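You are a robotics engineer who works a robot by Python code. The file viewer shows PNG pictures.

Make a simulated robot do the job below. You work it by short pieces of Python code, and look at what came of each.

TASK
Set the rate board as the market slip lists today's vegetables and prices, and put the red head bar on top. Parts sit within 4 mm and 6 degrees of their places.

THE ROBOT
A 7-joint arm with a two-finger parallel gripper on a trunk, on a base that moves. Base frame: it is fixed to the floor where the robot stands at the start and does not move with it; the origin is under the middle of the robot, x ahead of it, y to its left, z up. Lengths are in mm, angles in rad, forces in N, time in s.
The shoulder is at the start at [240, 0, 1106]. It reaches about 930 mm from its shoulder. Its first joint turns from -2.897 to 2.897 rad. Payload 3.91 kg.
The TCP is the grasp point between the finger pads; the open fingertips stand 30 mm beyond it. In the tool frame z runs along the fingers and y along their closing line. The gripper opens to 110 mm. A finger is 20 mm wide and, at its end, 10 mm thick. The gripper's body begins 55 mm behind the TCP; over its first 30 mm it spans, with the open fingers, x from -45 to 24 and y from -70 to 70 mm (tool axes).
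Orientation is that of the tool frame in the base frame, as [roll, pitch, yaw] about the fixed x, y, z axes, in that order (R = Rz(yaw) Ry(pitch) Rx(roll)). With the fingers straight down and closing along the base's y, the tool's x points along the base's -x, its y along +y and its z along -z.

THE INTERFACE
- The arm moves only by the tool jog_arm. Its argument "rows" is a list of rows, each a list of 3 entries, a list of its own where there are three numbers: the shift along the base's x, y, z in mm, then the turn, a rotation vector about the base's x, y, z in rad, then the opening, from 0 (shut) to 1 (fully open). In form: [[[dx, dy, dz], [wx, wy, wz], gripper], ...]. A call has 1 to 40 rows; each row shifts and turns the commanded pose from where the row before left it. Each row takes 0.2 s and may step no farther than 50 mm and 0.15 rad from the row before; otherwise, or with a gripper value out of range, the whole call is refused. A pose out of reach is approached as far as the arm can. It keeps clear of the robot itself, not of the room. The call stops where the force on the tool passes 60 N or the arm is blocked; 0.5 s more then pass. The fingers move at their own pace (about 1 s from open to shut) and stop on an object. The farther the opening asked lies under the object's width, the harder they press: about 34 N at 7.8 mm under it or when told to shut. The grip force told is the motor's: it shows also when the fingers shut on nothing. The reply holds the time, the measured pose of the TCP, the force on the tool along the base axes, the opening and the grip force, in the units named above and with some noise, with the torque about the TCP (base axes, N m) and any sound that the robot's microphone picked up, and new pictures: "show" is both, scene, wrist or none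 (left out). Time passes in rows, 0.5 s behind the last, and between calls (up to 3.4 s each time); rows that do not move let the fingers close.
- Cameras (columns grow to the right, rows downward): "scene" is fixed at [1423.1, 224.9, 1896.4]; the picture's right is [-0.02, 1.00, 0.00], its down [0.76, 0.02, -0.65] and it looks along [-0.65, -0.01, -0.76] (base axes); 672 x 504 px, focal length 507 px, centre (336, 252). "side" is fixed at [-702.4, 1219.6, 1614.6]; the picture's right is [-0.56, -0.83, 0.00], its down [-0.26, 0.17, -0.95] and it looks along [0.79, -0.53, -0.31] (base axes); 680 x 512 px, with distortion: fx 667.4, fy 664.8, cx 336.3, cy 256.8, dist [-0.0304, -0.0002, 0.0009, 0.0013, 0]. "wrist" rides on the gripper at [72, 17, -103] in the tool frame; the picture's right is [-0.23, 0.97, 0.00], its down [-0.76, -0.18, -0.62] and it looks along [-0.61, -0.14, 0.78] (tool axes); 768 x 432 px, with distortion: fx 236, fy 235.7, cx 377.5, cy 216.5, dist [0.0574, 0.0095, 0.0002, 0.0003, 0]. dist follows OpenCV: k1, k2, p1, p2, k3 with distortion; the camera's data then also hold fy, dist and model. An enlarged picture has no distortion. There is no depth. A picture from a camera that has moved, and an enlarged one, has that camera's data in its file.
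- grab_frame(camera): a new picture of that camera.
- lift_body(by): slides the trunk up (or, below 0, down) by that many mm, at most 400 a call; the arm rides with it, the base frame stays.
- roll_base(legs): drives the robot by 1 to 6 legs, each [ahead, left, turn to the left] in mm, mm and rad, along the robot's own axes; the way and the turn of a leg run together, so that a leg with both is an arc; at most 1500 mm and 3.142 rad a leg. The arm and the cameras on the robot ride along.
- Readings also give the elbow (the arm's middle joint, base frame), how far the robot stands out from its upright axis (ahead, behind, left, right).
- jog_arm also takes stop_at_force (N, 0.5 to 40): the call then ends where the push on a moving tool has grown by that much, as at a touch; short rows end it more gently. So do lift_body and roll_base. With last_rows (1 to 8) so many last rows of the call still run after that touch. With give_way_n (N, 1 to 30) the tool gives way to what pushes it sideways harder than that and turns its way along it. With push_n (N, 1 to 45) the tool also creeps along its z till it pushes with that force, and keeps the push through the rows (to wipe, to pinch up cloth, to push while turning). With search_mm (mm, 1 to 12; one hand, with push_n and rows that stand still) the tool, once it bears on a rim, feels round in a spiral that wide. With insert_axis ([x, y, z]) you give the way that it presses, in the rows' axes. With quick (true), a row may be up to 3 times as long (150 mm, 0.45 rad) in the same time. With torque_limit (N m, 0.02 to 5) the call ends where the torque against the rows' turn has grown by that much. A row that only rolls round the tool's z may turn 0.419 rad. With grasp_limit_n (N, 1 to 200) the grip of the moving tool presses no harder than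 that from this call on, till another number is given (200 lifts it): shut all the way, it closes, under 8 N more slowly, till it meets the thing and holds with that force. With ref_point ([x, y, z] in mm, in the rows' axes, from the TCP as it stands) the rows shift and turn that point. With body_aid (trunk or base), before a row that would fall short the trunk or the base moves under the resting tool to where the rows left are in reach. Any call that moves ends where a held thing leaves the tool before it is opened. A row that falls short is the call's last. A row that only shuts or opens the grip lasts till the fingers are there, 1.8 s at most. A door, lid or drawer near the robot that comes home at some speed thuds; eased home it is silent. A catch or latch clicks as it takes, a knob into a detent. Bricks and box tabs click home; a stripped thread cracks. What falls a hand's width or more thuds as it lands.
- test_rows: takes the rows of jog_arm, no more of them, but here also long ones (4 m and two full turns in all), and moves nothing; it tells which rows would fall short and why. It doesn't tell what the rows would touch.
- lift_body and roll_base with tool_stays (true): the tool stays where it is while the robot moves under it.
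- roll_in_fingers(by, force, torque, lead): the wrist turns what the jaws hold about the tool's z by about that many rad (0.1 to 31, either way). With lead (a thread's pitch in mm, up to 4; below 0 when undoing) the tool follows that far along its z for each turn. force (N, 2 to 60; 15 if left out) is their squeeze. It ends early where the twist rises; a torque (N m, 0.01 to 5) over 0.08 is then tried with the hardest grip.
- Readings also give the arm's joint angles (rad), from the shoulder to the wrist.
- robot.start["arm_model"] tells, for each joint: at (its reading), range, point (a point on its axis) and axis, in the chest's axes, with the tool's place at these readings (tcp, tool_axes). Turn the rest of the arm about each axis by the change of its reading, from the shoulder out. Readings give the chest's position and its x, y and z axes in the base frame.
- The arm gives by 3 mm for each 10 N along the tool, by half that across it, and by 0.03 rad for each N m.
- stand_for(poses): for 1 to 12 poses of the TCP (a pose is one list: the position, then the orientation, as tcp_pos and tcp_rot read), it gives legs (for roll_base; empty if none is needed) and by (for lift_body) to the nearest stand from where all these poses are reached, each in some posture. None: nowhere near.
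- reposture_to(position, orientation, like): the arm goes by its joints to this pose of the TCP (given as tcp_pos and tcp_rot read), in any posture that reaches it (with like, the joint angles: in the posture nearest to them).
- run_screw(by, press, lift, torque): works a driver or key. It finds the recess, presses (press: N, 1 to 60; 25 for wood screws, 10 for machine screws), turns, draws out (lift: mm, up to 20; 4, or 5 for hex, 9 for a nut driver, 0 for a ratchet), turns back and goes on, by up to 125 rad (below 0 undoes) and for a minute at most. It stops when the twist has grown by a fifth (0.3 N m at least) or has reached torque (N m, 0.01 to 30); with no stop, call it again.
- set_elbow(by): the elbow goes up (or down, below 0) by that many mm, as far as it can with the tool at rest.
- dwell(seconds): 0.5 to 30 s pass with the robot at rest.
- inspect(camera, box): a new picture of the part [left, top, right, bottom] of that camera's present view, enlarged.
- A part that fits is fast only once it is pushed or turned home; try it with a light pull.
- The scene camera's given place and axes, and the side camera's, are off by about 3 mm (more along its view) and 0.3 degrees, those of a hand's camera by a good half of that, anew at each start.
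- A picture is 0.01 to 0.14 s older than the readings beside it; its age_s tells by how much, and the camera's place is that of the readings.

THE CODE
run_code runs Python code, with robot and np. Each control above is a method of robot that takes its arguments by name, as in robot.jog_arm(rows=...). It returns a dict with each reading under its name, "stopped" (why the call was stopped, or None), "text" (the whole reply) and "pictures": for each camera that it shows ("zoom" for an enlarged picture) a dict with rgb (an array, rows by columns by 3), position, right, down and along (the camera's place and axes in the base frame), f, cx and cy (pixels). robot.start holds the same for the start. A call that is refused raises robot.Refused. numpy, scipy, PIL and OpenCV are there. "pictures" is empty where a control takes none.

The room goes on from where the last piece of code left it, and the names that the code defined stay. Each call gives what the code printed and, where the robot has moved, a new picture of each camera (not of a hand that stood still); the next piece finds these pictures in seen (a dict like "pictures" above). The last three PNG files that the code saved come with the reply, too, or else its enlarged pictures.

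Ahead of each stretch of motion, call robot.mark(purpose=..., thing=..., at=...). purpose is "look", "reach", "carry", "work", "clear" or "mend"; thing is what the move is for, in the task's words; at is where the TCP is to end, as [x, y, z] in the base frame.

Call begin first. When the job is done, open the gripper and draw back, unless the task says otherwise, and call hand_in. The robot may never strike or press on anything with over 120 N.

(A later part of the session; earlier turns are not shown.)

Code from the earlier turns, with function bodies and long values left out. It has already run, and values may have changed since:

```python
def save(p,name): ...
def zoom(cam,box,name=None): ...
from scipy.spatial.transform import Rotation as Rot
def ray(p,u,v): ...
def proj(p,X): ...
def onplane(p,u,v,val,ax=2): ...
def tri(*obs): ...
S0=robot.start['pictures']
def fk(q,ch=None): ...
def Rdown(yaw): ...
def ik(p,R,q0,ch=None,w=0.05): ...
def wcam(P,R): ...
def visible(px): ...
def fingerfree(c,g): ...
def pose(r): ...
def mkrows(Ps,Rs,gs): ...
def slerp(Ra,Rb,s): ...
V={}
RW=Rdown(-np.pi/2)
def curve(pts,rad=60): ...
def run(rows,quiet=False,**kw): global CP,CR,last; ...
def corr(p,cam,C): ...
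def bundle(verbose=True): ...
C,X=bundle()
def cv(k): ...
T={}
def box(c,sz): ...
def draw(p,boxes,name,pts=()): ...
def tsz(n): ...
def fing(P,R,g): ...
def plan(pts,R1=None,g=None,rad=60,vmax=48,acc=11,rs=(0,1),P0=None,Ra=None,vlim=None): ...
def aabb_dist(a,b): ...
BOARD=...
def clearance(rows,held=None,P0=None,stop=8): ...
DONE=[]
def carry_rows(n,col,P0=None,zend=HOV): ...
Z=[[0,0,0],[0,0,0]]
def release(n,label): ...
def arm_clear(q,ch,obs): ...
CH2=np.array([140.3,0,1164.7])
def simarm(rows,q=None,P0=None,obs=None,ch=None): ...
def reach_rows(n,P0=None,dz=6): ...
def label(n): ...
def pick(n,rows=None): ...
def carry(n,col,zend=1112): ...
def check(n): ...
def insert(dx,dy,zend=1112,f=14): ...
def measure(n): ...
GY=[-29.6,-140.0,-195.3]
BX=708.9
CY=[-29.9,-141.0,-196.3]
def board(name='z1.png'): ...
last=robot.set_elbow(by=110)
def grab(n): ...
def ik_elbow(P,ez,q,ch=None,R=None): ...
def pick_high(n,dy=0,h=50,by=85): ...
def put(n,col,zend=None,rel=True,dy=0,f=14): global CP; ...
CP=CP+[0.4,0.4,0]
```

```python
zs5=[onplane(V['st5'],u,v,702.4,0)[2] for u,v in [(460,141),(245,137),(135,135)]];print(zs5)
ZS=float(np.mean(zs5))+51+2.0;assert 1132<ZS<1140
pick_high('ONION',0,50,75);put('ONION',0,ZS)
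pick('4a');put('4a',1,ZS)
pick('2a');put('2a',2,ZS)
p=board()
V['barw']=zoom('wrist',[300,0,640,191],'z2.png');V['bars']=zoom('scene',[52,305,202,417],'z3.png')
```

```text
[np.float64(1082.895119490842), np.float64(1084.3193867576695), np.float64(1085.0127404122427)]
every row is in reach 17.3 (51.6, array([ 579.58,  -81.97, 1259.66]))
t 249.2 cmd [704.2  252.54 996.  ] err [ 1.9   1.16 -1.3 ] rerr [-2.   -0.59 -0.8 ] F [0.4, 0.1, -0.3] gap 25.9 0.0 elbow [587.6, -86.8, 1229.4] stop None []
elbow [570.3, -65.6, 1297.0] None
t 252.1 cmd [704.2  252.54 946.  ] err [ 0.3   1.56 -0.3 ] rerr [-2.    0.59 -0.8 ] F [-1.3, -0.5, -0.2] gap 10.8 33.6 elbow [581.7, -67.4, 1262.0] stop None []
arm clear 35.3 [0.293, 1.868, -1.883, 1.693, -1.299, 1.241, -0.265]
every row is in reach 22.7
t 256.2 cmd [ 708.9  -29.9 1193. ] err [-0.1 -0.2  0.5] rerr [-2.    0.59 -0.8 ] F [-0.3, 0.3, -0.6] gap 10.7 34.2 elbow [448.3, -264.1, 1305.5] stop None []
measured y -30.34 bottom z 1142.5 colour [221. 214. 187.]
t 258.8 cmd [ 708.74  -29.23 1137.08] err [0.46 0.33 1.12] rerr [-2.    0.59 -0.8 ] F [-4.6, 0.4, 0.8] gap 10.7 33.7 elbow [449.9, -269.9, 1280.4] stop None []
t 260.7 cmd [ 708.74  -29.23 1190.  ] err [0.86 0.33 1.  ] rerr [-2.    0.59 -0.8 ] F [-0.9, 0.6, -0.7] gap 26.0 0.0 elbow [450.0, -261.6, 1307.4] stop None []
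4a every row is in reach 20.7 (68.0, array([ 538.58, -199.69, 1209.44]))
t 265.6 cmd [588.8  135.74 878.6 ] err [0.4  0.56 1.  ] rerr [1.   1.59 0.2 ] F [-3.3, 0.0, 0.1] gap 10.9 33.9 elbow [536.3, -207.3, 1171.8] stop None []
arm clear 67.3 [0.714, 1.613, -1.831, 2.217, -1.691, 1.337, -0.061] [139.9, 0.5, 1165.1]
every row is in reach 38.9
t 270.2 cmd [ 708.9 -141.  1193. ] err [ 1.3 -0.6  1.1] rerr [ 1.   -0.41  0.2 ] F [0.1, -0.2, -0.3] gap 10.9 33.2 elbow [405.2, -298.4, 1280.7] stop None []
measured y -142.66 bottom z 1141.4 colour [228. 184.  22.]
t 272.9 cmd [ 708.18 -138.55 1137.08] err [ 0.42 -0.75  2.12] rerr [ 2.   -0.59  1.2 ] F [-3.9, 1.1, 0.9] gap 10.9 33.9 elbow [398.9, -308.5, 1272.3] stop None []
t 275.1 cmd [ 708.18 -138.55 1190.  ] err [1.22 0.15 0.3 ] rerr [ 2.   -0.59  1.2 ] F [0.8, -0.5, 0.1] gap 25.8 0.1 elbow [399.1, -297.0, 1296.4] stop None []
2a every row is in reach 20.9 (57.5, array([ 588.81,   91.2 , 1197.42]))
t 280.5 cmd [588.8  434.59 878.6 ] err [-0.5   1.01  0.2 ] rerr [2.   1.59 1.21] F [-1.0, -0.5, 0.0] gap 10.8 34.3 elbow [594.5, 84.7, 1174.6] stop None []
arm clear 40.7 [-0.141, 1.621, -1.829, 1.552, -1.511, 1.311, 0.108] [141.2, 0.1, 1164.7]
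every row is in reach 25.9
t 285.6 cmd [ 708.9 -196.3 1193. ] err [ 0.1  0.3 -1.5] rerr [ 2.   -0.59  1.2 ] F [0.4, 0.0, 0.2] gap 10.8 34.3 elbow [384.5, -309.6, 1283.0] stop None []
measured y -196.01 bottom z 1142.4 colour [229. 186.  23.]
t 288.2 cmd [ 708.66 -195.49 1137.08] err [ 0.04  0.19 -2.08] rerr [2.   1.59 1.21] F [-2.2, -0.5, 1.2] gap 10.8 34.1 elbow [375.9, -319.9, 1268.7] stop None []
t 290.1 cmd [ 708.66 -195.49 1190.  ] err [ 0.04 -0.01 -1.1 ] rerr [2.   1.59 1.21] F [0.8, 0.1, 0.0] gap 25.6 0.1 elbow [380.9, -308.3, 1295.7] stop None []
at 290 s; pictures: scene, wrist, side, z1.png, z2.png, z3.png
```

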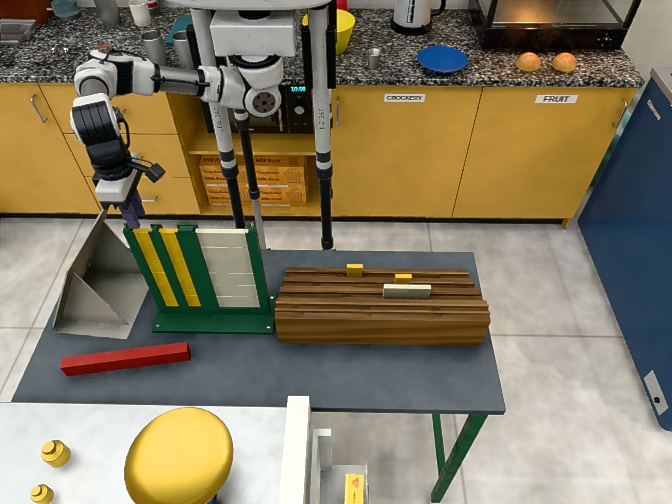

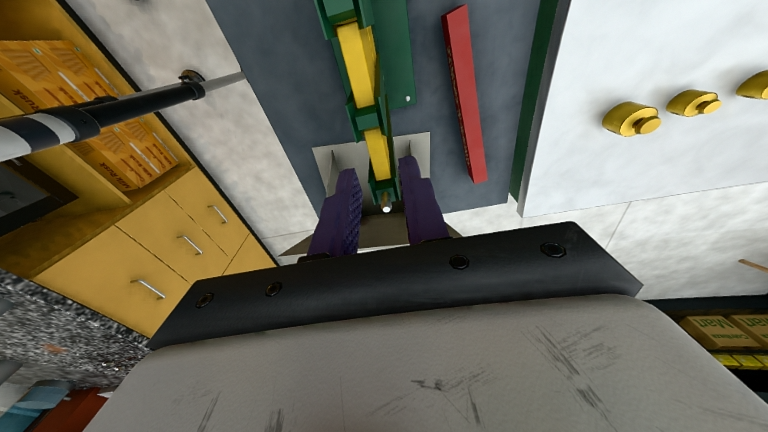

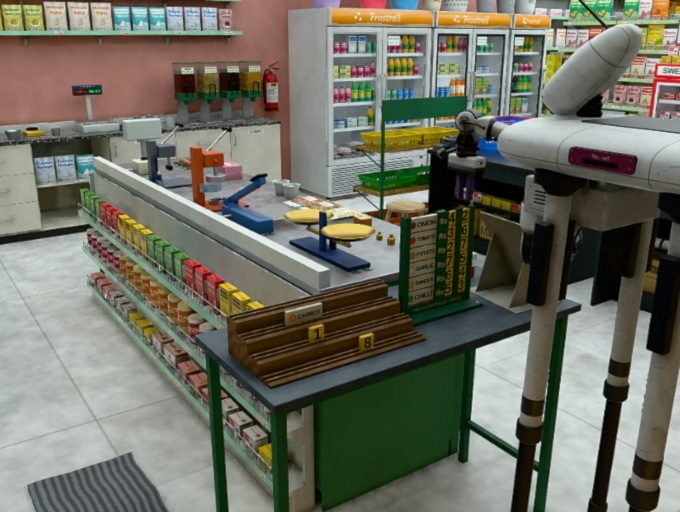

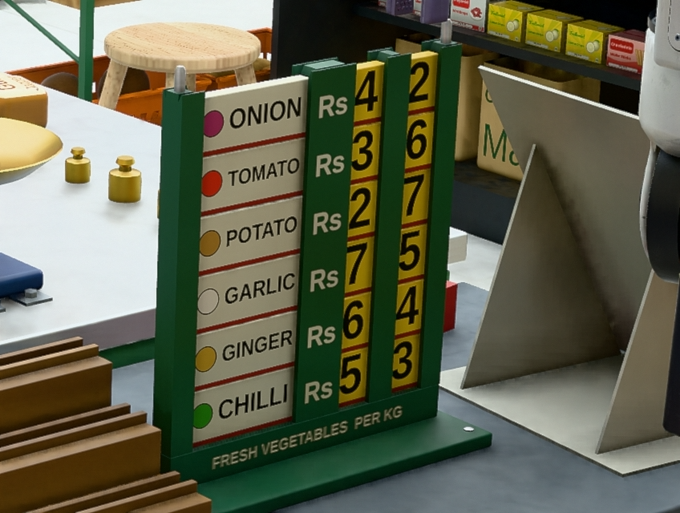

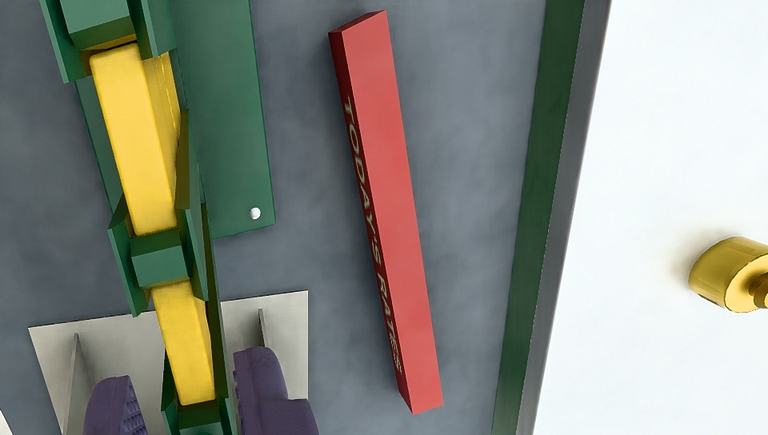

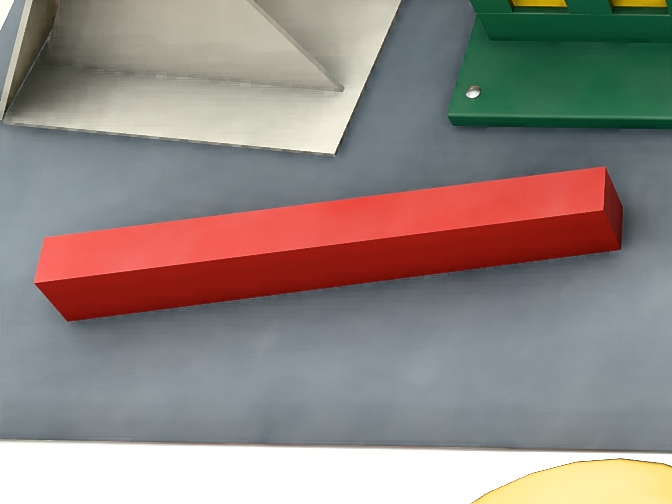

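```python
bs=corr(V['bars'],'scene',C);bw=corr(V['barw'],'Wx',C)
cs={'+f':((605,166),(342,30)),'+b':((604,211),(385,10)),'-f':((44,237),(413,415)),'-b':((35,283),(443,405))}
BP={}
for k,(a,b) in cs.items(): BP[k],e=tri((bs,*a),(bw,*b));print(k,BP[k],e,onplane(bs,*a,861.5))
print('bottom',onplane(bs,621,249,BP['+b'][0],0),onplane(bs,68,321,BP['-b'][0],0))
print('gusset',onplane(bs,342,90,824),onplane(bs,42,64,824),'plate',onplane(bs,335,153,824),onplane(bs,3,123,824),'gusset top',onplane(cv('zs'),178,222,745,0))
from scipy.spatial import cKDTree
def quad(a,b,c,d,n=45):
    a,b,c,d=map(np.array,(a,b,c,d));return np.array([(a*(1-s)+b*s)*(1-t)+(d*(1-s)+c*s)*t for s in np.linspace(0,1,n) for t in np.linspace(0,1,n)])
def boxpts(lo,hi,st=6):
    g=np.stack(np.meshgrid(*[np.linspace(l,h,max(2,int((h-l)/st)+1)) for l,h in zip(lo,hi)],indexing='ij'),-1).reshape(-1,3)
    return g[np.any((g==lo)|(g==hi),1)]
g1,g2,g3=onplane(bs,342,90,824),onplane(bs,42,64,824),onplane(cv('zs'),178,222,745,0)
cloud=np.concatenate([quad([783.3,-342.6,1085.3],[546,-322,1085],[532,-466,824],[771,-488,824]),quad(g1,g2,g3,g3),boxpts([697,-232,822],[720,43,1136]),boxpts(*BOARD[1]),boxpts(*BOARD[5])])
KD=cKDTree(cloud)
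HAND=np.concatenate([boxpts([-12,-40,-55],[12,40,30]),boxpts([-45,-70,-85],[24,70,-55]),boxpts([-26,-70,-112],[26,70,-85]),boxpts([-62,-35,-140],[42,35,-75]),boxpts([55,-5,-135],[100,40,-85])])
def full_clear(q,ch):
    P,R,pts=fk(q,ch);W=pts[5];d=pts[4]-W;d/=np.linalg.norm(d)
    S=[(W+d*s,42 if s<95 else 31 if s<215 else 52) for s in np.arange(0,361,12)]+[(W,52),(pts[3],62)]+[(pts[1]+(pts[3]-pts[1])*s,50) for s in np.linspace(0,1,10)]+[(W+R[:,2]*s,45) for s in (25,50,75)]
    return float(np.min(KD.query([c for c,r in S])[0]-[r for c,r in S])),float(KD.query(HAND@R.T+P)[0].min())
BC=np.mean([onplane(bs,*a,861.5) for a,b in cs.values()],0);dv=(BP['+f']+BP['+b']-BP['-f']-BP['-b'])/2;BYAW=np.arctan2(-dv[0],dv[1]);print(BC,dv,BYAW)
def Rbar(tilt,yaw): return Rot.from_euler('z',yaw).as_matrix()@Rot.from_euler('x',tilt).as_matrix()@RW
ub=np.array([-np.sin(BYAW),np.cos(BYAW),0])
for bx,by in [(0,-250),(80,-150),(80,-250),(80,-350),(80,-450),(0,-450)]:
    ch=CH2+[bx,by,0];o=[]
    for tilt,off in [(0.35,30),(0.52,0),(0.52,30),(0.7,0),(0.7,30)]:
        R=Rbar(tilt,BYAW);P=BC+[0,0,2]-ub*off;W=P-205*R[:,2];mid=(W[2]+ch[2])/2
        c=[full_clear(ik_elbow(P,mid+dz,np.array([0.6,1.6,-1.7,1.1,-1.4,1.4,-0.5]),ch,R),ch) for dz in (0,40,80)]
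        o.append((tilt,off,[round(a[0]) for a in c],round(c[0][1])))
    print(bx,by,o)
```

```text
+f [ 816.79 -139.13  864.76] [0.03, 0.03] [ 814.86 -140.26  861.5 ]
+b [ 841.87 -135.39  862.23] [0.44, 0.44] [ 841.34 -135.21  861.5 ]
-f [ 862.44 -416.75  864.75] [0.24, 0.24] [ 860.59 -419.05  861.5 ]
-b [ 887.67 -412.57  863.85] [0.04, 0.04] [ 886.46 -413.97  861.5 ]
bottom [ 841.87 -134.99  822.56] [ 887.67 -412.59  822.83]
gusset [ 746.73 -310.09  824.  ] [ 732.12 -483.8   824.  ] plate [ 786.91 -302.41  824.  ] [ 770.7  -491.03  824.  ] gusset top [ 745.   -364.27 1030.63]
[ 850.81 -277.12  861.5 ] [-45.73 277.4   -0.81] 0.16336677614700557
0 -250 [(0.35, 30, [4, 9, 11], 34), (0.52, 0, [0, 4, 6], 42), (0.52, 30, [20, 25, 27], 30), (0.7, 0, [11, 16, 18], 42), (0.7, 30, [31, 36, 38], 30)]
80 -150 [(0.35, 30, [0, 5, 8], 34), (0.52, 0, [-5, 0, 4], 42), (0.52, 30, [16, 21, 24], 30), (0.7, 0, [6, 12, 16], 42), (0.7, 30, [26, 32, 36], 30)]
80 -250 [(0.35, 30, [16, 19, 22], 34), (0.52, 0, [11, 15, 18], 42), (0.52, 30, [32, 35, 38], 30), (0.7, 0, [23, 28, 31], 42), (0.7, 30, [44, 48, 48], 30)]
80 -350 [(0.35, 30, [27, 30, 31], 34), (0.52, 0, [23, 26, 28], 42), (0.52, 30, [43, 44, 44], 30), (0.7, 0, [36, 39, 41], 42), (0.7, 30, [48, 48, 48], 30)]
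80 -450 [(0.35, 30, [35, 35, 35], 34), (0.52, 0, [32, 34, 35], 42), (0.52, 30, [44, 44, 44], 30), (0.7, 0, [44, 44, 44], 42), (0.7, 30, [48, 48, 48], 30)]
0 -450 [(0.35, 30, [25, 27, 28], 34), (0.52, 0, [21, 24, 25], 42), (0.52, 30, [42, 44, 44], 30), (0.7, 0, [34, 37, 38], 42), (0.7, 30, [48, 48, 48], 30)]
at 290 s; pictures: none, as the robot has not moved
```

```python
BC=np.array([852.0,-276.2,863.5]);TILT=0.6;OFF=18
RB=Rbar(TILT,BYAW);PB=BC-ub*OFF+[0,0.5,-1.5]
robot.mark(purpose='reach',thing='red head bar',at=[float(a) for a in PB])
GB=0.42
rows=plan([[CP[0]+25,CP[1],1205],[790,-225,1195]],Rbar(0.25,0.07),GB,rad=30,acc=9)
tr=robot.test_rows(rows=rows)['text'];print(tr,len(rows))
assert 'every row' in tr
run(rows)
last=robot.roll_base(legs=[[80,-350,0]],tool_stays=True);print(last['text'])
```

```text
every row is in reach 7
t 292.0 cmd [ 790. -225. 1195.] err [ 2.9 -1.2 -0.4] rerr [-1.04  0.5   0.35] F [0.1, 0.6, 0.1] gap 45.8 0.1 elbow [455.1, -269.3, 1270.3] stop None []
time_s: 299.6
tcp_pos: [791.5, -227.2, 1194.3]
tcp_rot: [-3.141, -0.25, 1.644]
wrist_force: [1.1, -0.2, -0.8]
ft_torque: [-0.01, 0.02, -0.03]
finger_gap: 45.8
gripper_force: 0.0
joint angles: [0.764, 1.941, -1.297, 1.682, -1.019, 1.578, -0.611]
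elbow: [583.9, -556.3, 1304.3]
trunk travel left (down, up): [-680.0, 3.0]
robot x, y, heading: [80.2, -350.5, 0.003]
stands out: [771.0, 340.0, 340.0, 340.0]
chest position: [220.6, -352.5, 1165.4]
chest axes: [[1.0, 0.003, 0.0], [-0.003, 1.0, 0.0001], [0.0, -0.0001, 1.0]]
at 300 s; pictures: scene, wrist, side
```

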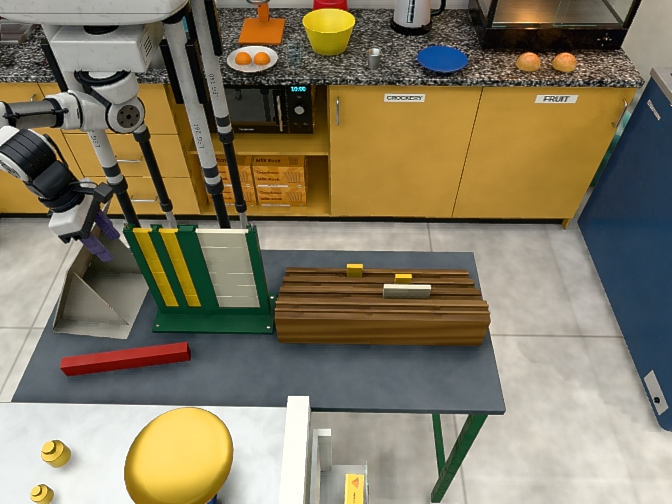

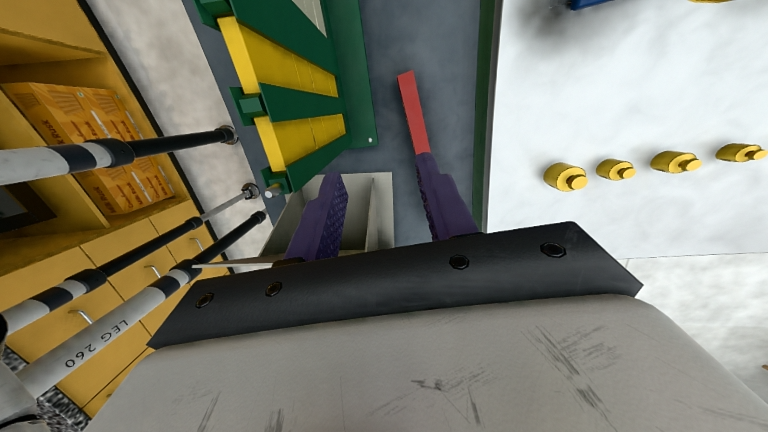

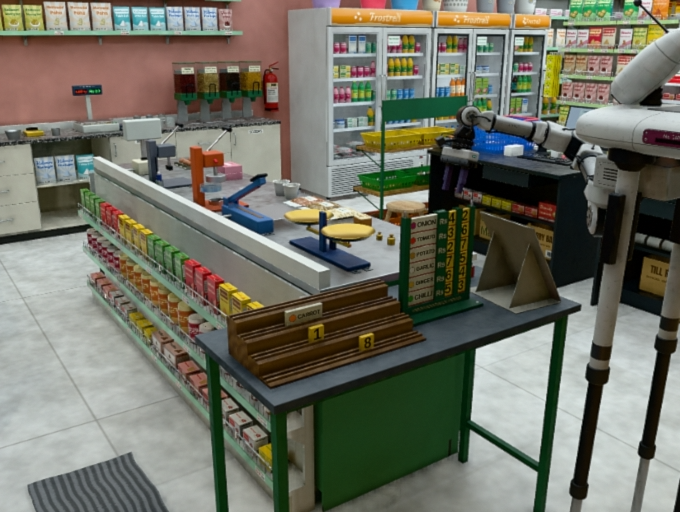

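```python
CP,CR=pose(last);CH3=np.array(last['chest position'])
def fcheck(g,extra=()):
    for cam,nm in (('scene','z1.png'),('side','z2.png')):
        u,v=proj(S0[cam],CP-[0,0,20])[0];p=corr(zoom(cam,[int(u-56),int(v-42),int(u+56),int(v+42)]),cam,C);V['f'+cam]=p;draw(p,fing(CP,CR,g)+list(extra),nm,[X['pinA'],X['pinD']])
fcheck(45.8)
def barbox(c,yaw):
    Rz=Rot.from_euler('z',yaw).as_matrix();return box([0,0,0],(25.5,281.5,41))@Rz.T+c
p=corr(zoom('wrist',[200,50,500,219]),'Wx',C);draw(p,[barbox(BC,BYAW)],'z3.png',[X['pinD'],X['sb-'],X['Cb+'],X['Bb-']])
rows=plan([[PB[0],PB[1]+25,1130],PB+[0,0,110],PB],RB,GB,rad=[60,40],rs=(0,0.5),vlim=lambda q,a,b: 14 if b<45 else 40)
print(robot.test_rows(rows=rows)['text'])
def simfull(rows,ch,q=None):
    q=np.array(last['joint angles']) if q is None else q;P=CP.copy();R=CR.copy()
    for r in rows:
        P=P+r[0];R=Rot.from_rotvec(r[1]).as_matrix()@R;q,e=ik(P,R,q,ch);print(P.round(),np.round(full_clear(q,ch)),fk(q,ch)[2][3].round(),round(np.linalg.norm(r[1]),2))
    return q
simfull(rows,CH3)
print('pan',tri((S0['scene'],180,456),(S0['side'],347,231)))
```

```text
every row is in reach
[ 795. -229. 1191.] [141.  42.] [ 585. -559. 1300.] 0.01
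[ 804. -236. 1181.] [139.  47.] [ 586. -564. 1289.] 0.03
[ 821. -246. 1165.] [139.  59.] [ 589. -571. 1270.] 0.05
[ 839. -259. 1138.] [141.  77.] [ 591. -579. 1243.] 0.07
[ 851. -270. 1106.] [112.  50.] [ 591. -588. 1213.] 0.07
[ 855. -278. 1069.] [80. 17.] [ 586. -597. 1180.] 0.08
[ 855. -284. 1031.] [55. 10.] [ 580. -604. 1151.] 0.05
[ 855. -290.  993.] [42.  9.] [ 576. -607. 1132.] 0.0
[ 855. -293.  956.] [40. 13.] [ 572. -607. 1113.] 0.0
[ 855. -293.  926.] [41. 19.] [ 571. -605. 1098.] 0.0
[ 855. -293.  907.] [43. 23.] [ 570. -603. 1088.] 0.0
[ 855. -293.  893.] [44. 26.] [ 569. -602. 1082.] 0.0
[ 855. -293.  880.] [44. 31.] [ 569. -600. 1075.] 0.0
[ 855. -293.  867.] [39. 36.] [ 568. -598. 1069.] 0.0
[ 855. -293.  862.] [37. 38.] [ 568. -597. 1067.] 0.0
pan (array([1118.65,  -54.7 ,  989.37]), [0.29, 0.29])
at 300 s; pictures: scene, wrist, side, z1.png, z2.png, z3.png
```

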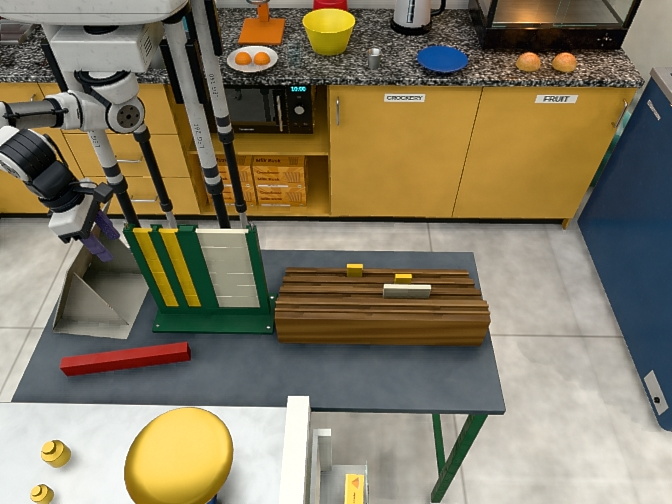

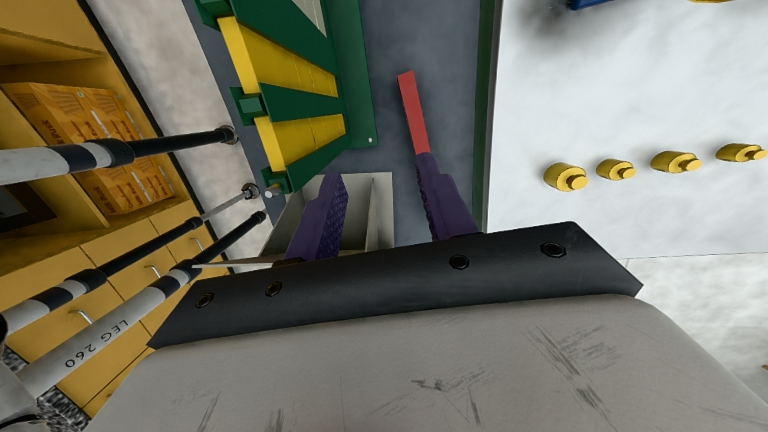

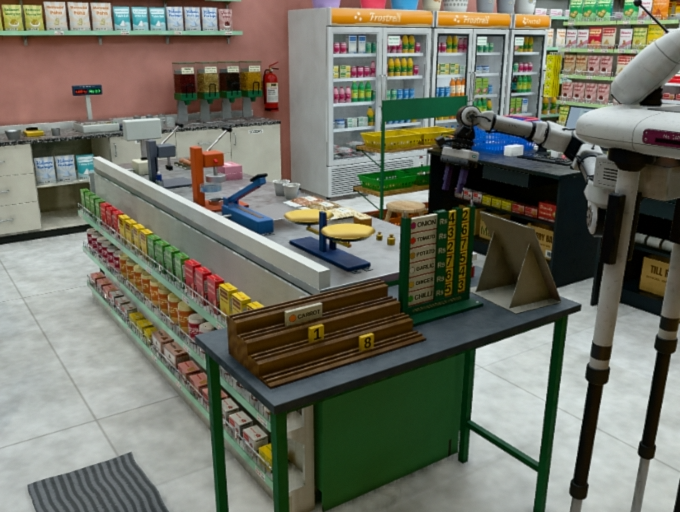

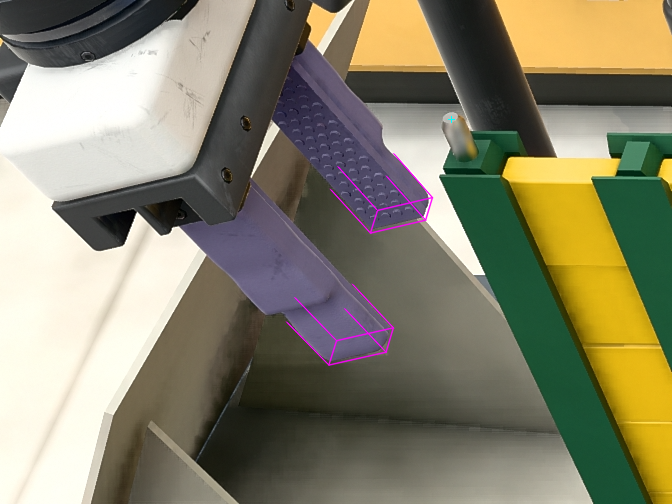

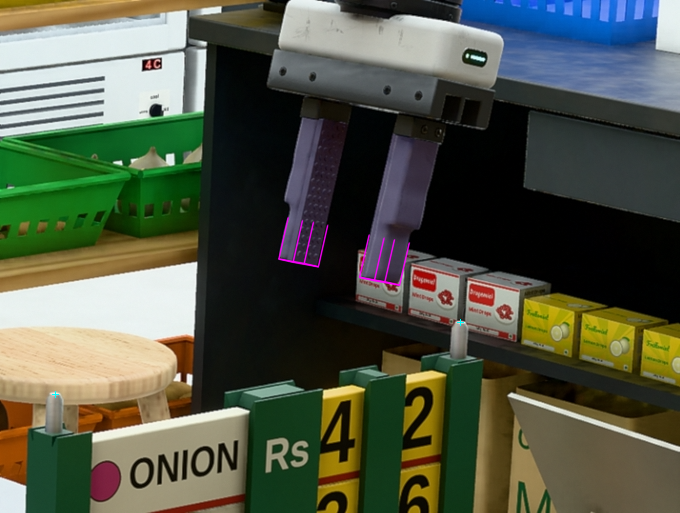

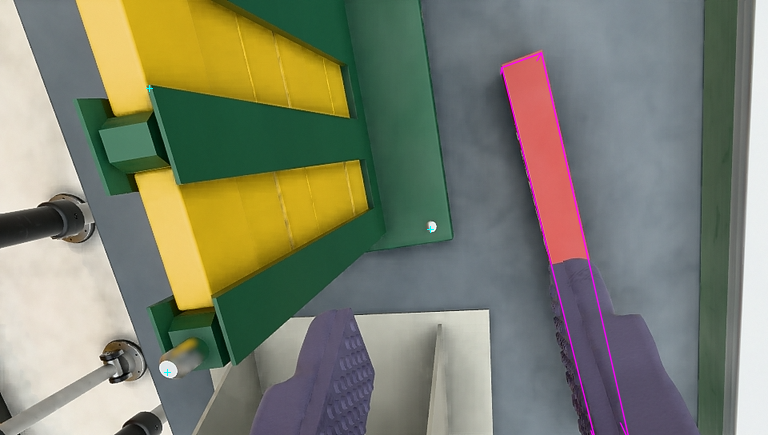

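```python
rows=plan([[PB[0]+30,PB[1]+15,1130],PB+[30,0,115],PB+[0,0,52],PB],RB,GB,rad=[55,35,18],rs=(0,0.5),vlim=lambda q,a,b: 14 if b<60 else 38)
tr=robot.test_rows(rows=rows)['text'];print(tr)
def simmin(rows,ch):
    q=np.array(last['joint angles']);P=CP.copy();R=CR.copy();o=[]
    for r in rows:
        P=P+r[0];R=Rot.from_rotvec(r[1]).as_matrix()@R;q,e=ik(P,R,q,ch);o.append(full_clear(q,ch))
    return np.min(o,0)
m=simmin(rows,CH3);print(m)
assert 'every row' in tr and m.min()>20
run(rows+[Z+[0.0]]);print(last['joint angles'],full_clear(np.array(last['joint angles']),CH3))
p=corr(zoom('wrist',[210,20,560,240]),'Wx',C);draw(p,[barbox(BC,BYAW)],'z1.png')
p=corr(zoom('scene',[20,260,210,402]),'scene',C);draw(p,[barbox(BC,BYAW)],'z2.png')
```

```text
every row is in reach
[37.41 23.38]
t 304.4 cmd [ 854.93 -293.46  862.  ] err [-0.03 -0.14  0.5 ] rerr [-2.59  3.42  2.43] F [-0.3, -0.3, 0.6] gap 25.6 34.0 elbow [565.0, -595.4, 1061.1] stop None []
[0.883, 1.29, -1.618, 1.511, -1.297, 1.257, -1.194] (38.59539821093493, 36.945065100172854)
at 304 s; pictures: scene, wrist, side, z1.png, z2.png
```

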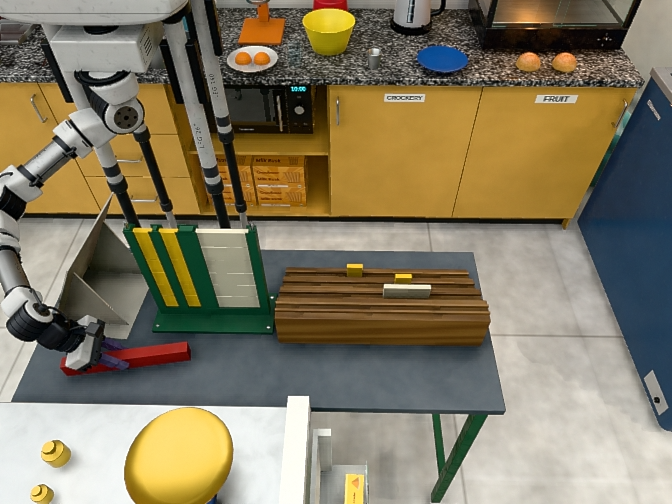

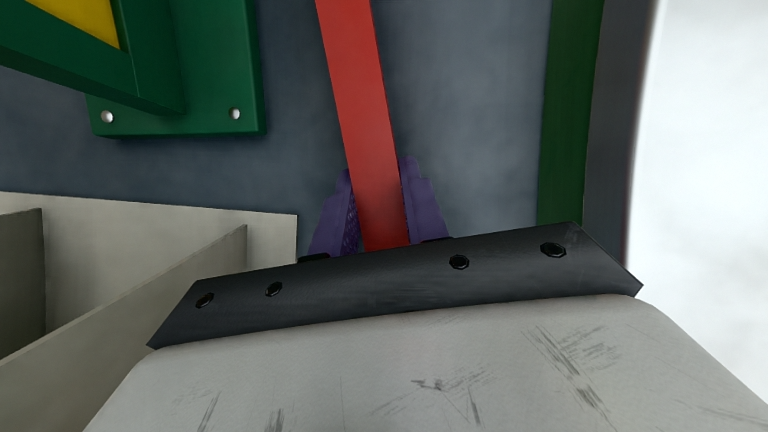

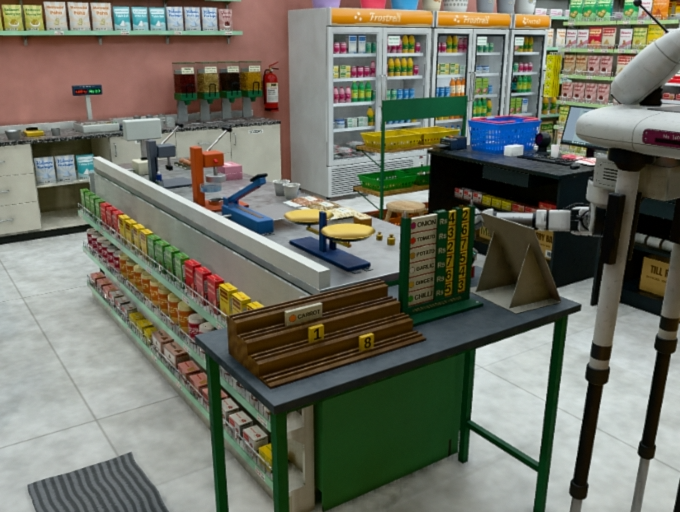

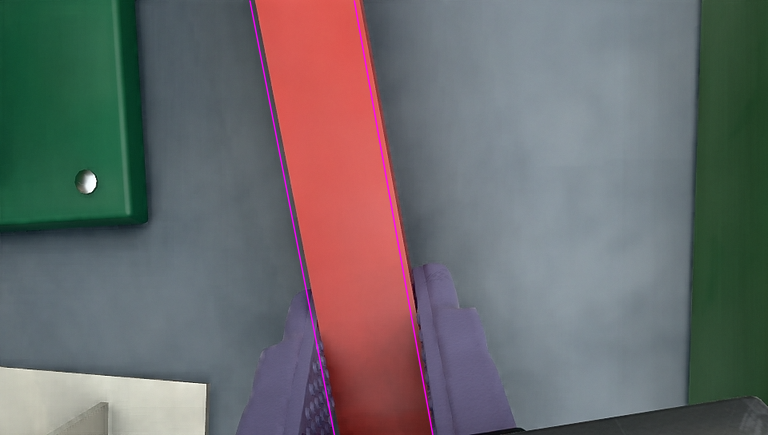

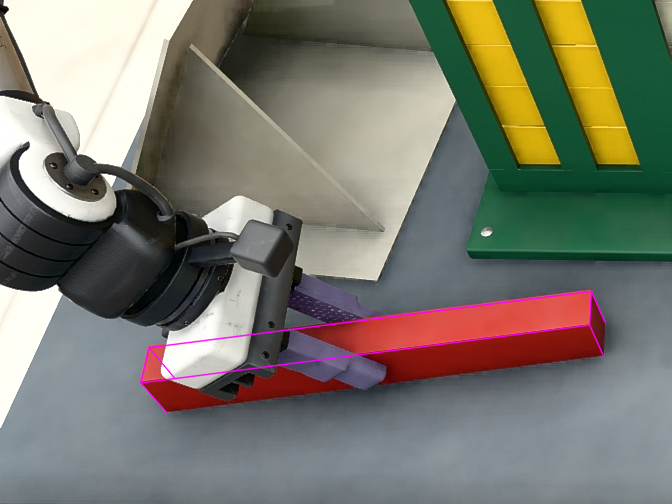

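```python
RP=Rbar(TILT,0);PH=np.array([708.4,-94.7-17.5,1202.])
robot.mark(purpose='carry',thing='red head bar',at=[708.4,-112.2,1175.5])
rows=plan([PB+[0,0,25],PB+[30,0,105],[PB[0]+30,PB[1]+15,1130],[820,-200,1235],[PH[0],PH[1],1235],PH],RP,0.0,rad=[15,35,60,60,28],rs=(0.42,0.85),acc=10,vlim=lambda q,a,b: 12 if a<10 or b<20 else 38)
tr=robot.test_rows(rows=rows)['text'];m=simmin(rows,CH3)
BT=(boxpts([-13,-141,-41],[13,141,0])@Rot.from_euler('z',BYAW).as_matrix().T+BC-CP)@CR
P=CP.copy();R=CR.copy();o=[]
for r in rows:
    P=P+r[0];R=Rot.from_rotvec(r[1]).as_matrix()@R;o.append(round(KD.query(BT@R.T+P)[0].min()))
print(tr,m,o)
assert 'every row' in tr and m.min()>20 and min(o)>6
run(rows);print(last['ft_torque'])
BB=barbox(CP+[0,17.5,1.5],0)
V['hs']=corr(zoom('scene',[105,165,275,292]),'scene',C);draw(V['hs'],[BB],'z1.png')
V['hd']=corr(zoom('side',[385,170,495,253]),'side',C);draw(V['hd'],[BB],'z2.png')
V['hw']=corr(zoom('wrist',[180,0,600,236]),'Wx',C);draw(V['hw'],[BB],'z3.png')
```

```text
every row is in reach [38.74 28.85] [96, 94, 95, 102, 107, 106, 102, 97, 94, 88, 86, 92, 91, 82, 62, 46, 41, 35, 24, 13, 9]
t 309.1 cmd [ 708.4 -112.2 1202. ] err [-0.2  0.4  0.5] rerr [-0.99 -3.79  3.61] F [-1.0, -0.1, -0.9] gap 25.6 34.1 elbow [592.5, -558.3, 1291.4] stop None []
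[-0.07, -0.01, -0.02]
at 309 s; pictures: scene, wrist, side, z1.png, z2.png, z3.png
```

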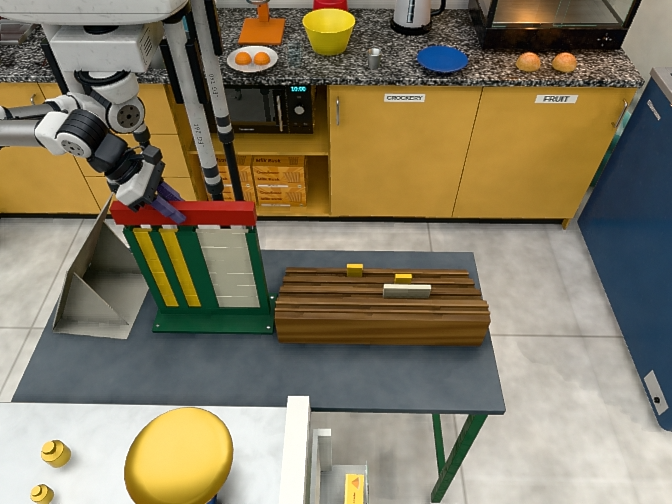

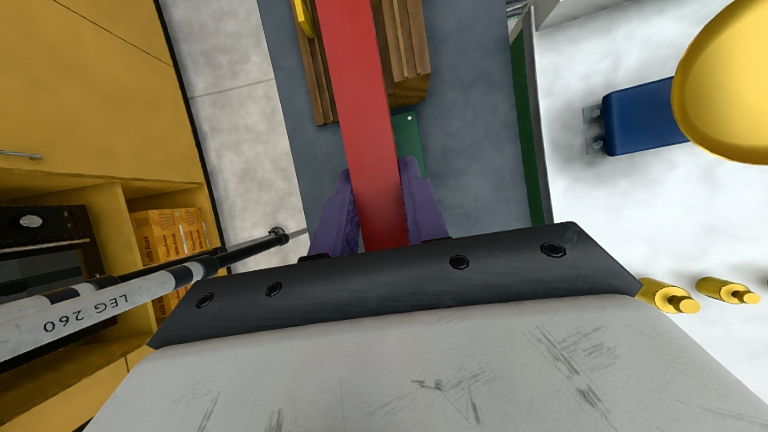

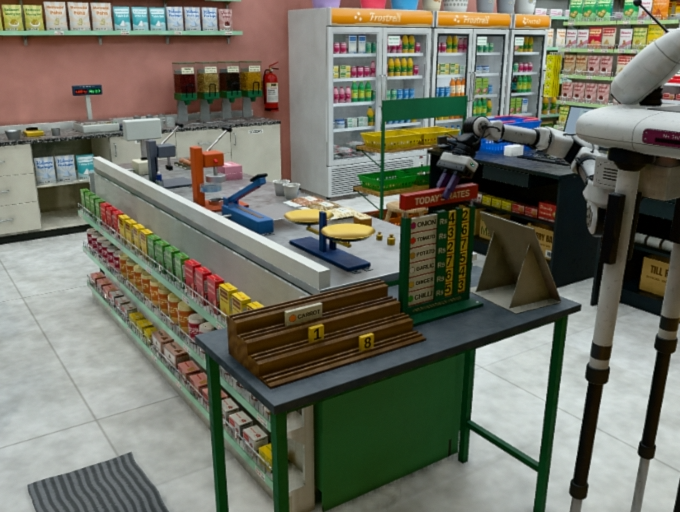

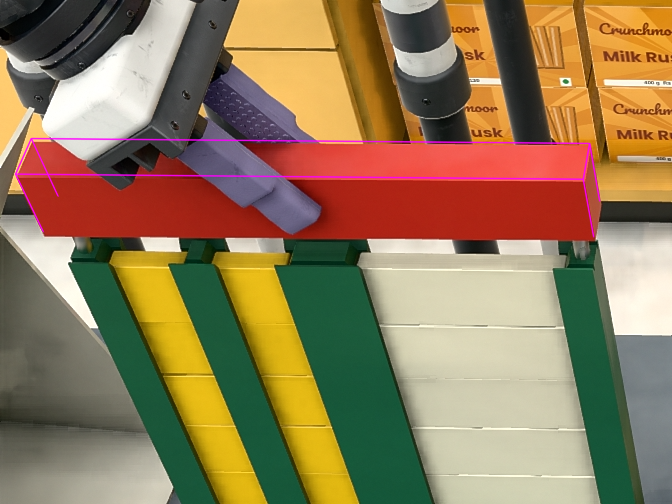

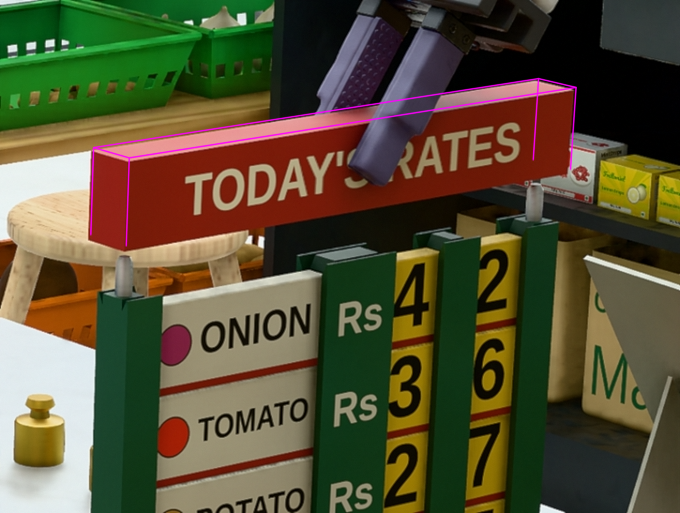

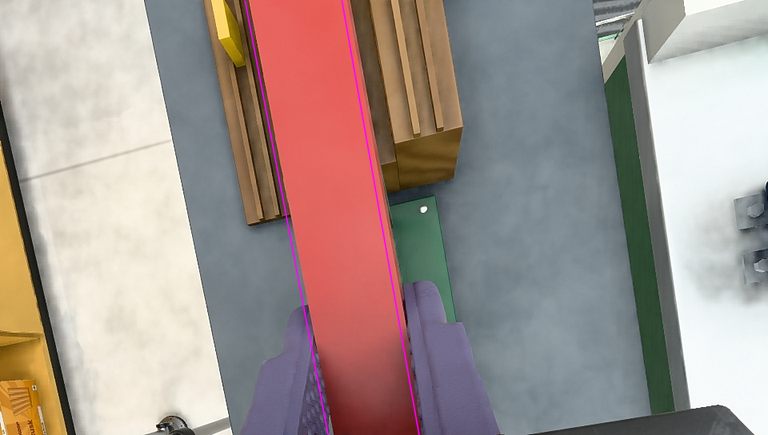

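```python
V['e1']=corr(zoom('scene',[100,190,170,242],'z1.png'),'scene',C)
V['e2']=corr(zoom('scene',[210,190,280,242],'z2.png'),'scene',C)
V['e3']=corr(zoom('side',[395,172,485,240],'z3.png'),'side',C)
for k in ['e1','e2','e3']: print(k,proj(V[k],BB).round().tolist(),proj(V[k],[X['pinA'],X['pinD']]).round().tolist())
print(BB)
```

```text
e1 [[123.0, 95.0], [1479.0, 107.0], [1463.0, 194.0], [85.0, 182.0], [188.0, 236.0], [1503.0, 248.0], [1489.0, 334.0], [152.0, 322.0]] [[1453.0, 321.0], [231.0, 307.0]]
e2 [[-933.0, 95.0], [423.0, 107.0], [407.0, 194.0], [-971.0, 182.0], [-868.0, 236.0], [447.0, 248.0], [433.0, 334.0], [-904.0, 322.0]] [[397.0, 321.0], [-825.0, 307.0]]
e3 [[628.0, 91.0], [83.0, 177.0], [39.0, 164.0], [583.0, 80.0], [622.0, 191.0], [79.0, 285.0], [36.0, 271.0], [576.0, 179.0]] [[78.0, 298.0], [579.0, 210.0]]
[[ 695.65 -235.45 1203.5 ]
 [ 695.65   46.05 1203.5 ]
 [ 721.15   46.05 1203.5 ]
 [ 721.15 -235.45 1203.5 ]
 [ 695.65 -235.45 1162.5 ]
 [ 695.65   46.05 1162.5 ]
 [ 721.15   46.05 1162.5 ]
 [ 721.15 -235.45 1162.5 ]]
at 309 s; pictures: z1.png, z2.png, z3.png
```

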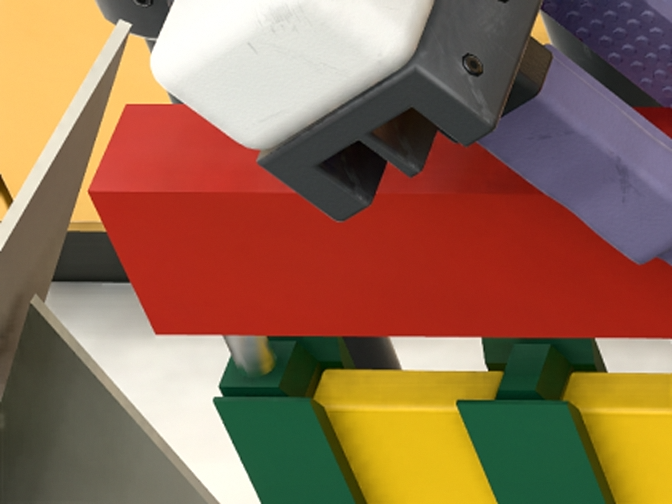

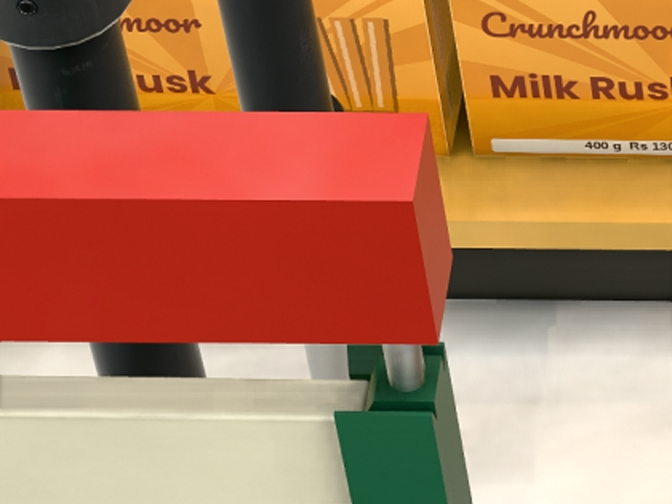

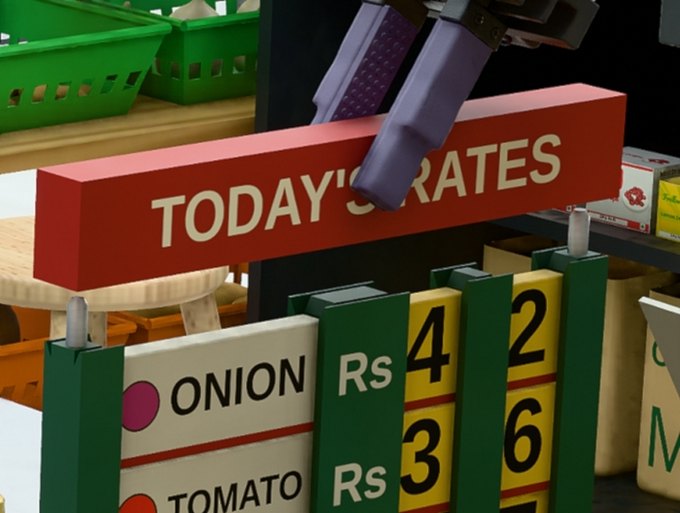

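```python
e1,e2,e3=V['e1'],V['e2'],V['e3']
cc={'-f':tri((e1,127,104),(e3,627,93)),'-b':tri((e1,89,191),(e3,580,83)),'+f':tri((e2,428,113),(e3,81,181)),'+b':tri((e2,413,202),(e3,37,168)),'+fb':tri((e2,452,256),(e3,78,291)),'+bb':tri((e2,438,344),(e3,34,277))}
for k,v in cc.items(): print(k,v)
m_=(cc['-f'][0]+cc['-b'][0])/2;p_=(cc['+f'][0]+cc['+b'][0])/2;print(m_,p_,(m_+p_)/2)
print('pins by same two cameras',tri((cv('a2'),302,177),(cv('sd_top'),99,124)),tri((cv('a1'),68,127),(cv('sd_top'),602,36)))
```

```text
-f (array([ 696.42, -235.12, 1202.21]), [0.41, 0.41])
-b (array([ 722.15, -234.92, 1202.05]), [0.17, 0.17])
+f (array([ 695.7 ,   46.88, 1201.97]), [0.07, 0.07])
+b (array([ 721.61,   46.9 , 1201.97]), [0.22, 0.22])
+fb (array([ 695.62,   46.65, 1160.09]), [0.12, 0.12])
+bb (array([ 721.49,   46.77, 1160.12]), [0.17, 0.17])
[ 709.28 -235.02 1202.13] [ 708.65   46.89 1201.97] [ 708.97  -94.06 1202.05]
pins by same two cameras (array([ 708.65,   35.99, 1153.42]), [0.01, 0.01]) (array([ 708.31, -225.25, 1153.73]), [0.01, 0.01])
at 309 s; pictures: none, as the robot has not moved
```

```python
run([[[-0.5,-0.6,-4],[0,0,-0.003],0.0]]+[[[0,0,-3],[0,0,0],0.0]]*6+[[[0,0,-2],[0,0,0],0.0]]*3,stop_at_force=12)
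print(last['text'])
V['e1']=corr(zoom('scene',[100,190,170,242],'z1.png'),'scene',C)
V['e2']=corr(zoom('scene',[210,190,280,242],'z2.png'),'scene',C)
V['e3']=corr(zoom('side',[395,172,485,240],'z3.png'),'side',C)
```

```text
t 311.4 cmd [ 707.9 -112.8 1174. ] err [-0.6  0.9  4.3] rerr [-1.01 -3.79 -1.39] F [0.7, 3.4, 9.6] gap 25.6 33.4 elbow [588.6, -564.0, 1283.1] stop None []
time_s: 311.4
tcp_pos: [707.3, -111.9, 1178.3]
tcp_rot: [3.137, -0.599, 1.569]
wrist_force: [0.7, 3.4, 9.6]
ft_torque: [-0.2, 0.05, 0.0]
finger_gap: 25.6
gripper_force: 33.4
joint angles: [0.766, 1.869, -1.255, 2.011, -1.018, 1.133, -0.264]
elbow: [588.6, -564.0, 1283.1]
joints allow a turn about the tool's z of: [3.491, -2.793]
trunk travel left (down, up): [-680.0, 3.0]
robot x, y, heading: [80.2, -350.4, 0.003]
stands out: [684.0, 340.0, 340.0, 340.0]
chest position: [218.7, -353.2, 1165.6]
chest axes: [[1.0, 0.0032, 0.0005], [-0.0032, 1.0, -0.0001], [-0.0005, 0.0001, 1.0]]
at 311 s; pictures: scene, wrist, side, z1.png, z2.png, z3.png
```

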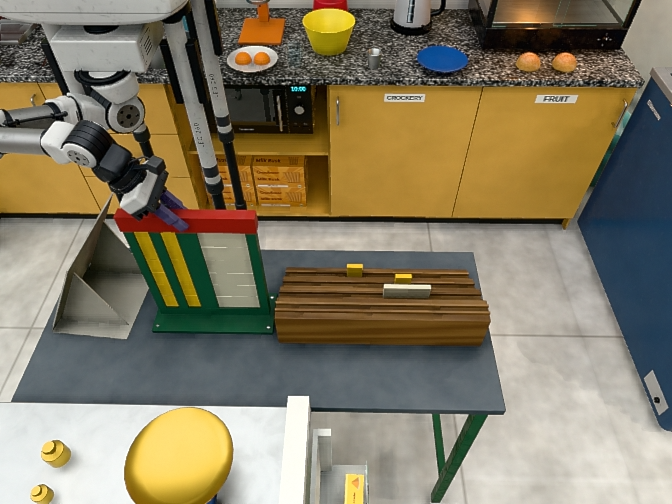

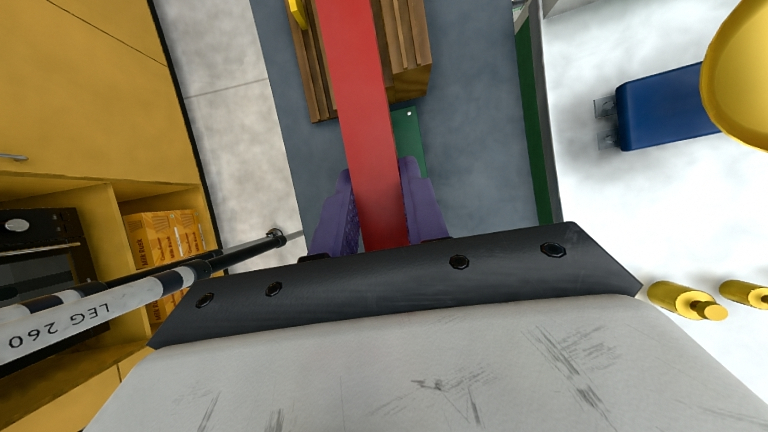

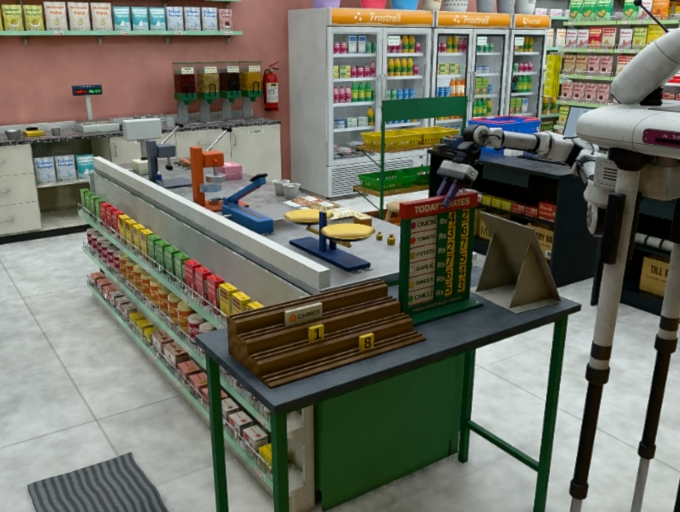

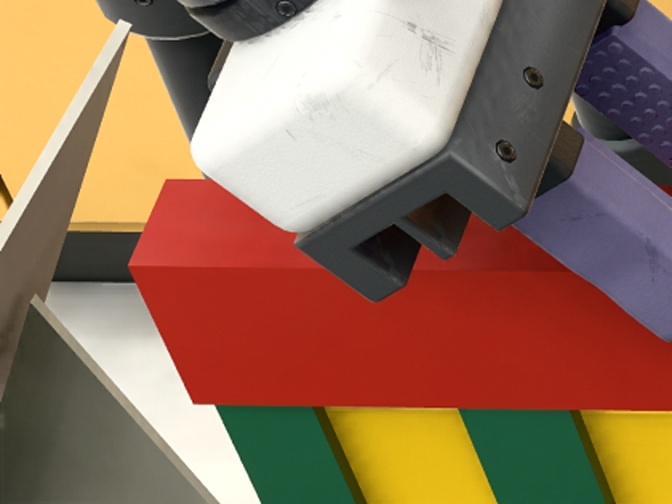

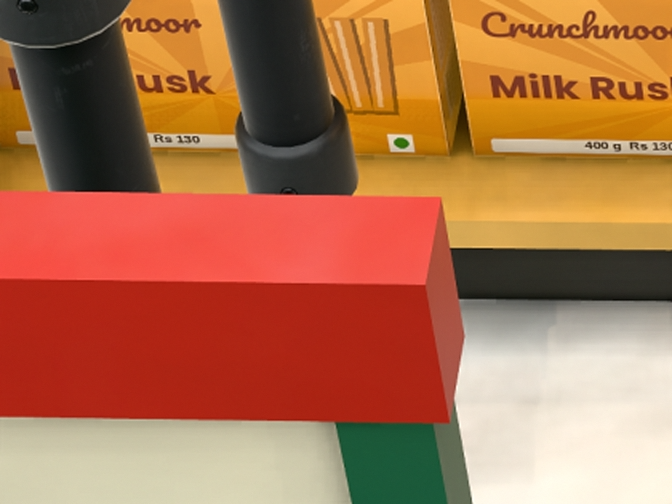

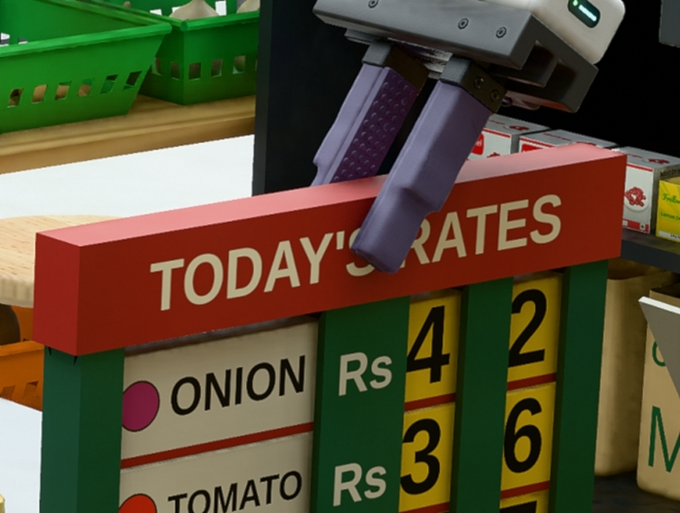

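```python
end=CP+[-15,-65,110]
robot.mark(purpose='clear',thing='red head bar',at=[float(a) for a in end])
rows=[Z+[0.5]]+plan([CP+[0,-30,55],end],CR,0.5,rad=20)
tr=robot.test_rows(rows=rows)['text'];print(tr);assert 'every row' in tr
run(rows)
p=zoom('side',[355,185,545,328],'z1.png')
V['fin']=corr(zoom('scene',[100,198,285,337]),'scene',C);draw(V['fin'],[box([708.45,-94.65,1177.8],(26,282,42))],'z2.png')
p=corr(zoom('side',[395,172,485,240]),'side',C);draw(p,[box([708.45,-94.65,1177.8],(26,282,42))],'z3.png')
```

```text
every row is in reach
t 314.8 cmd [ 692.9 -177.8 1284. ] err [-0.5  0.4  1.2] rerr [-0.01 -4.62 -1.95] F [0.2, 1.0, 0.1] gap 54.4 0.1 elbow [549.4, -592.2, 1306.7] stop None []
at 315 s; pictures: scene, wrist, side, z1.png, z2.png, z3.png
```

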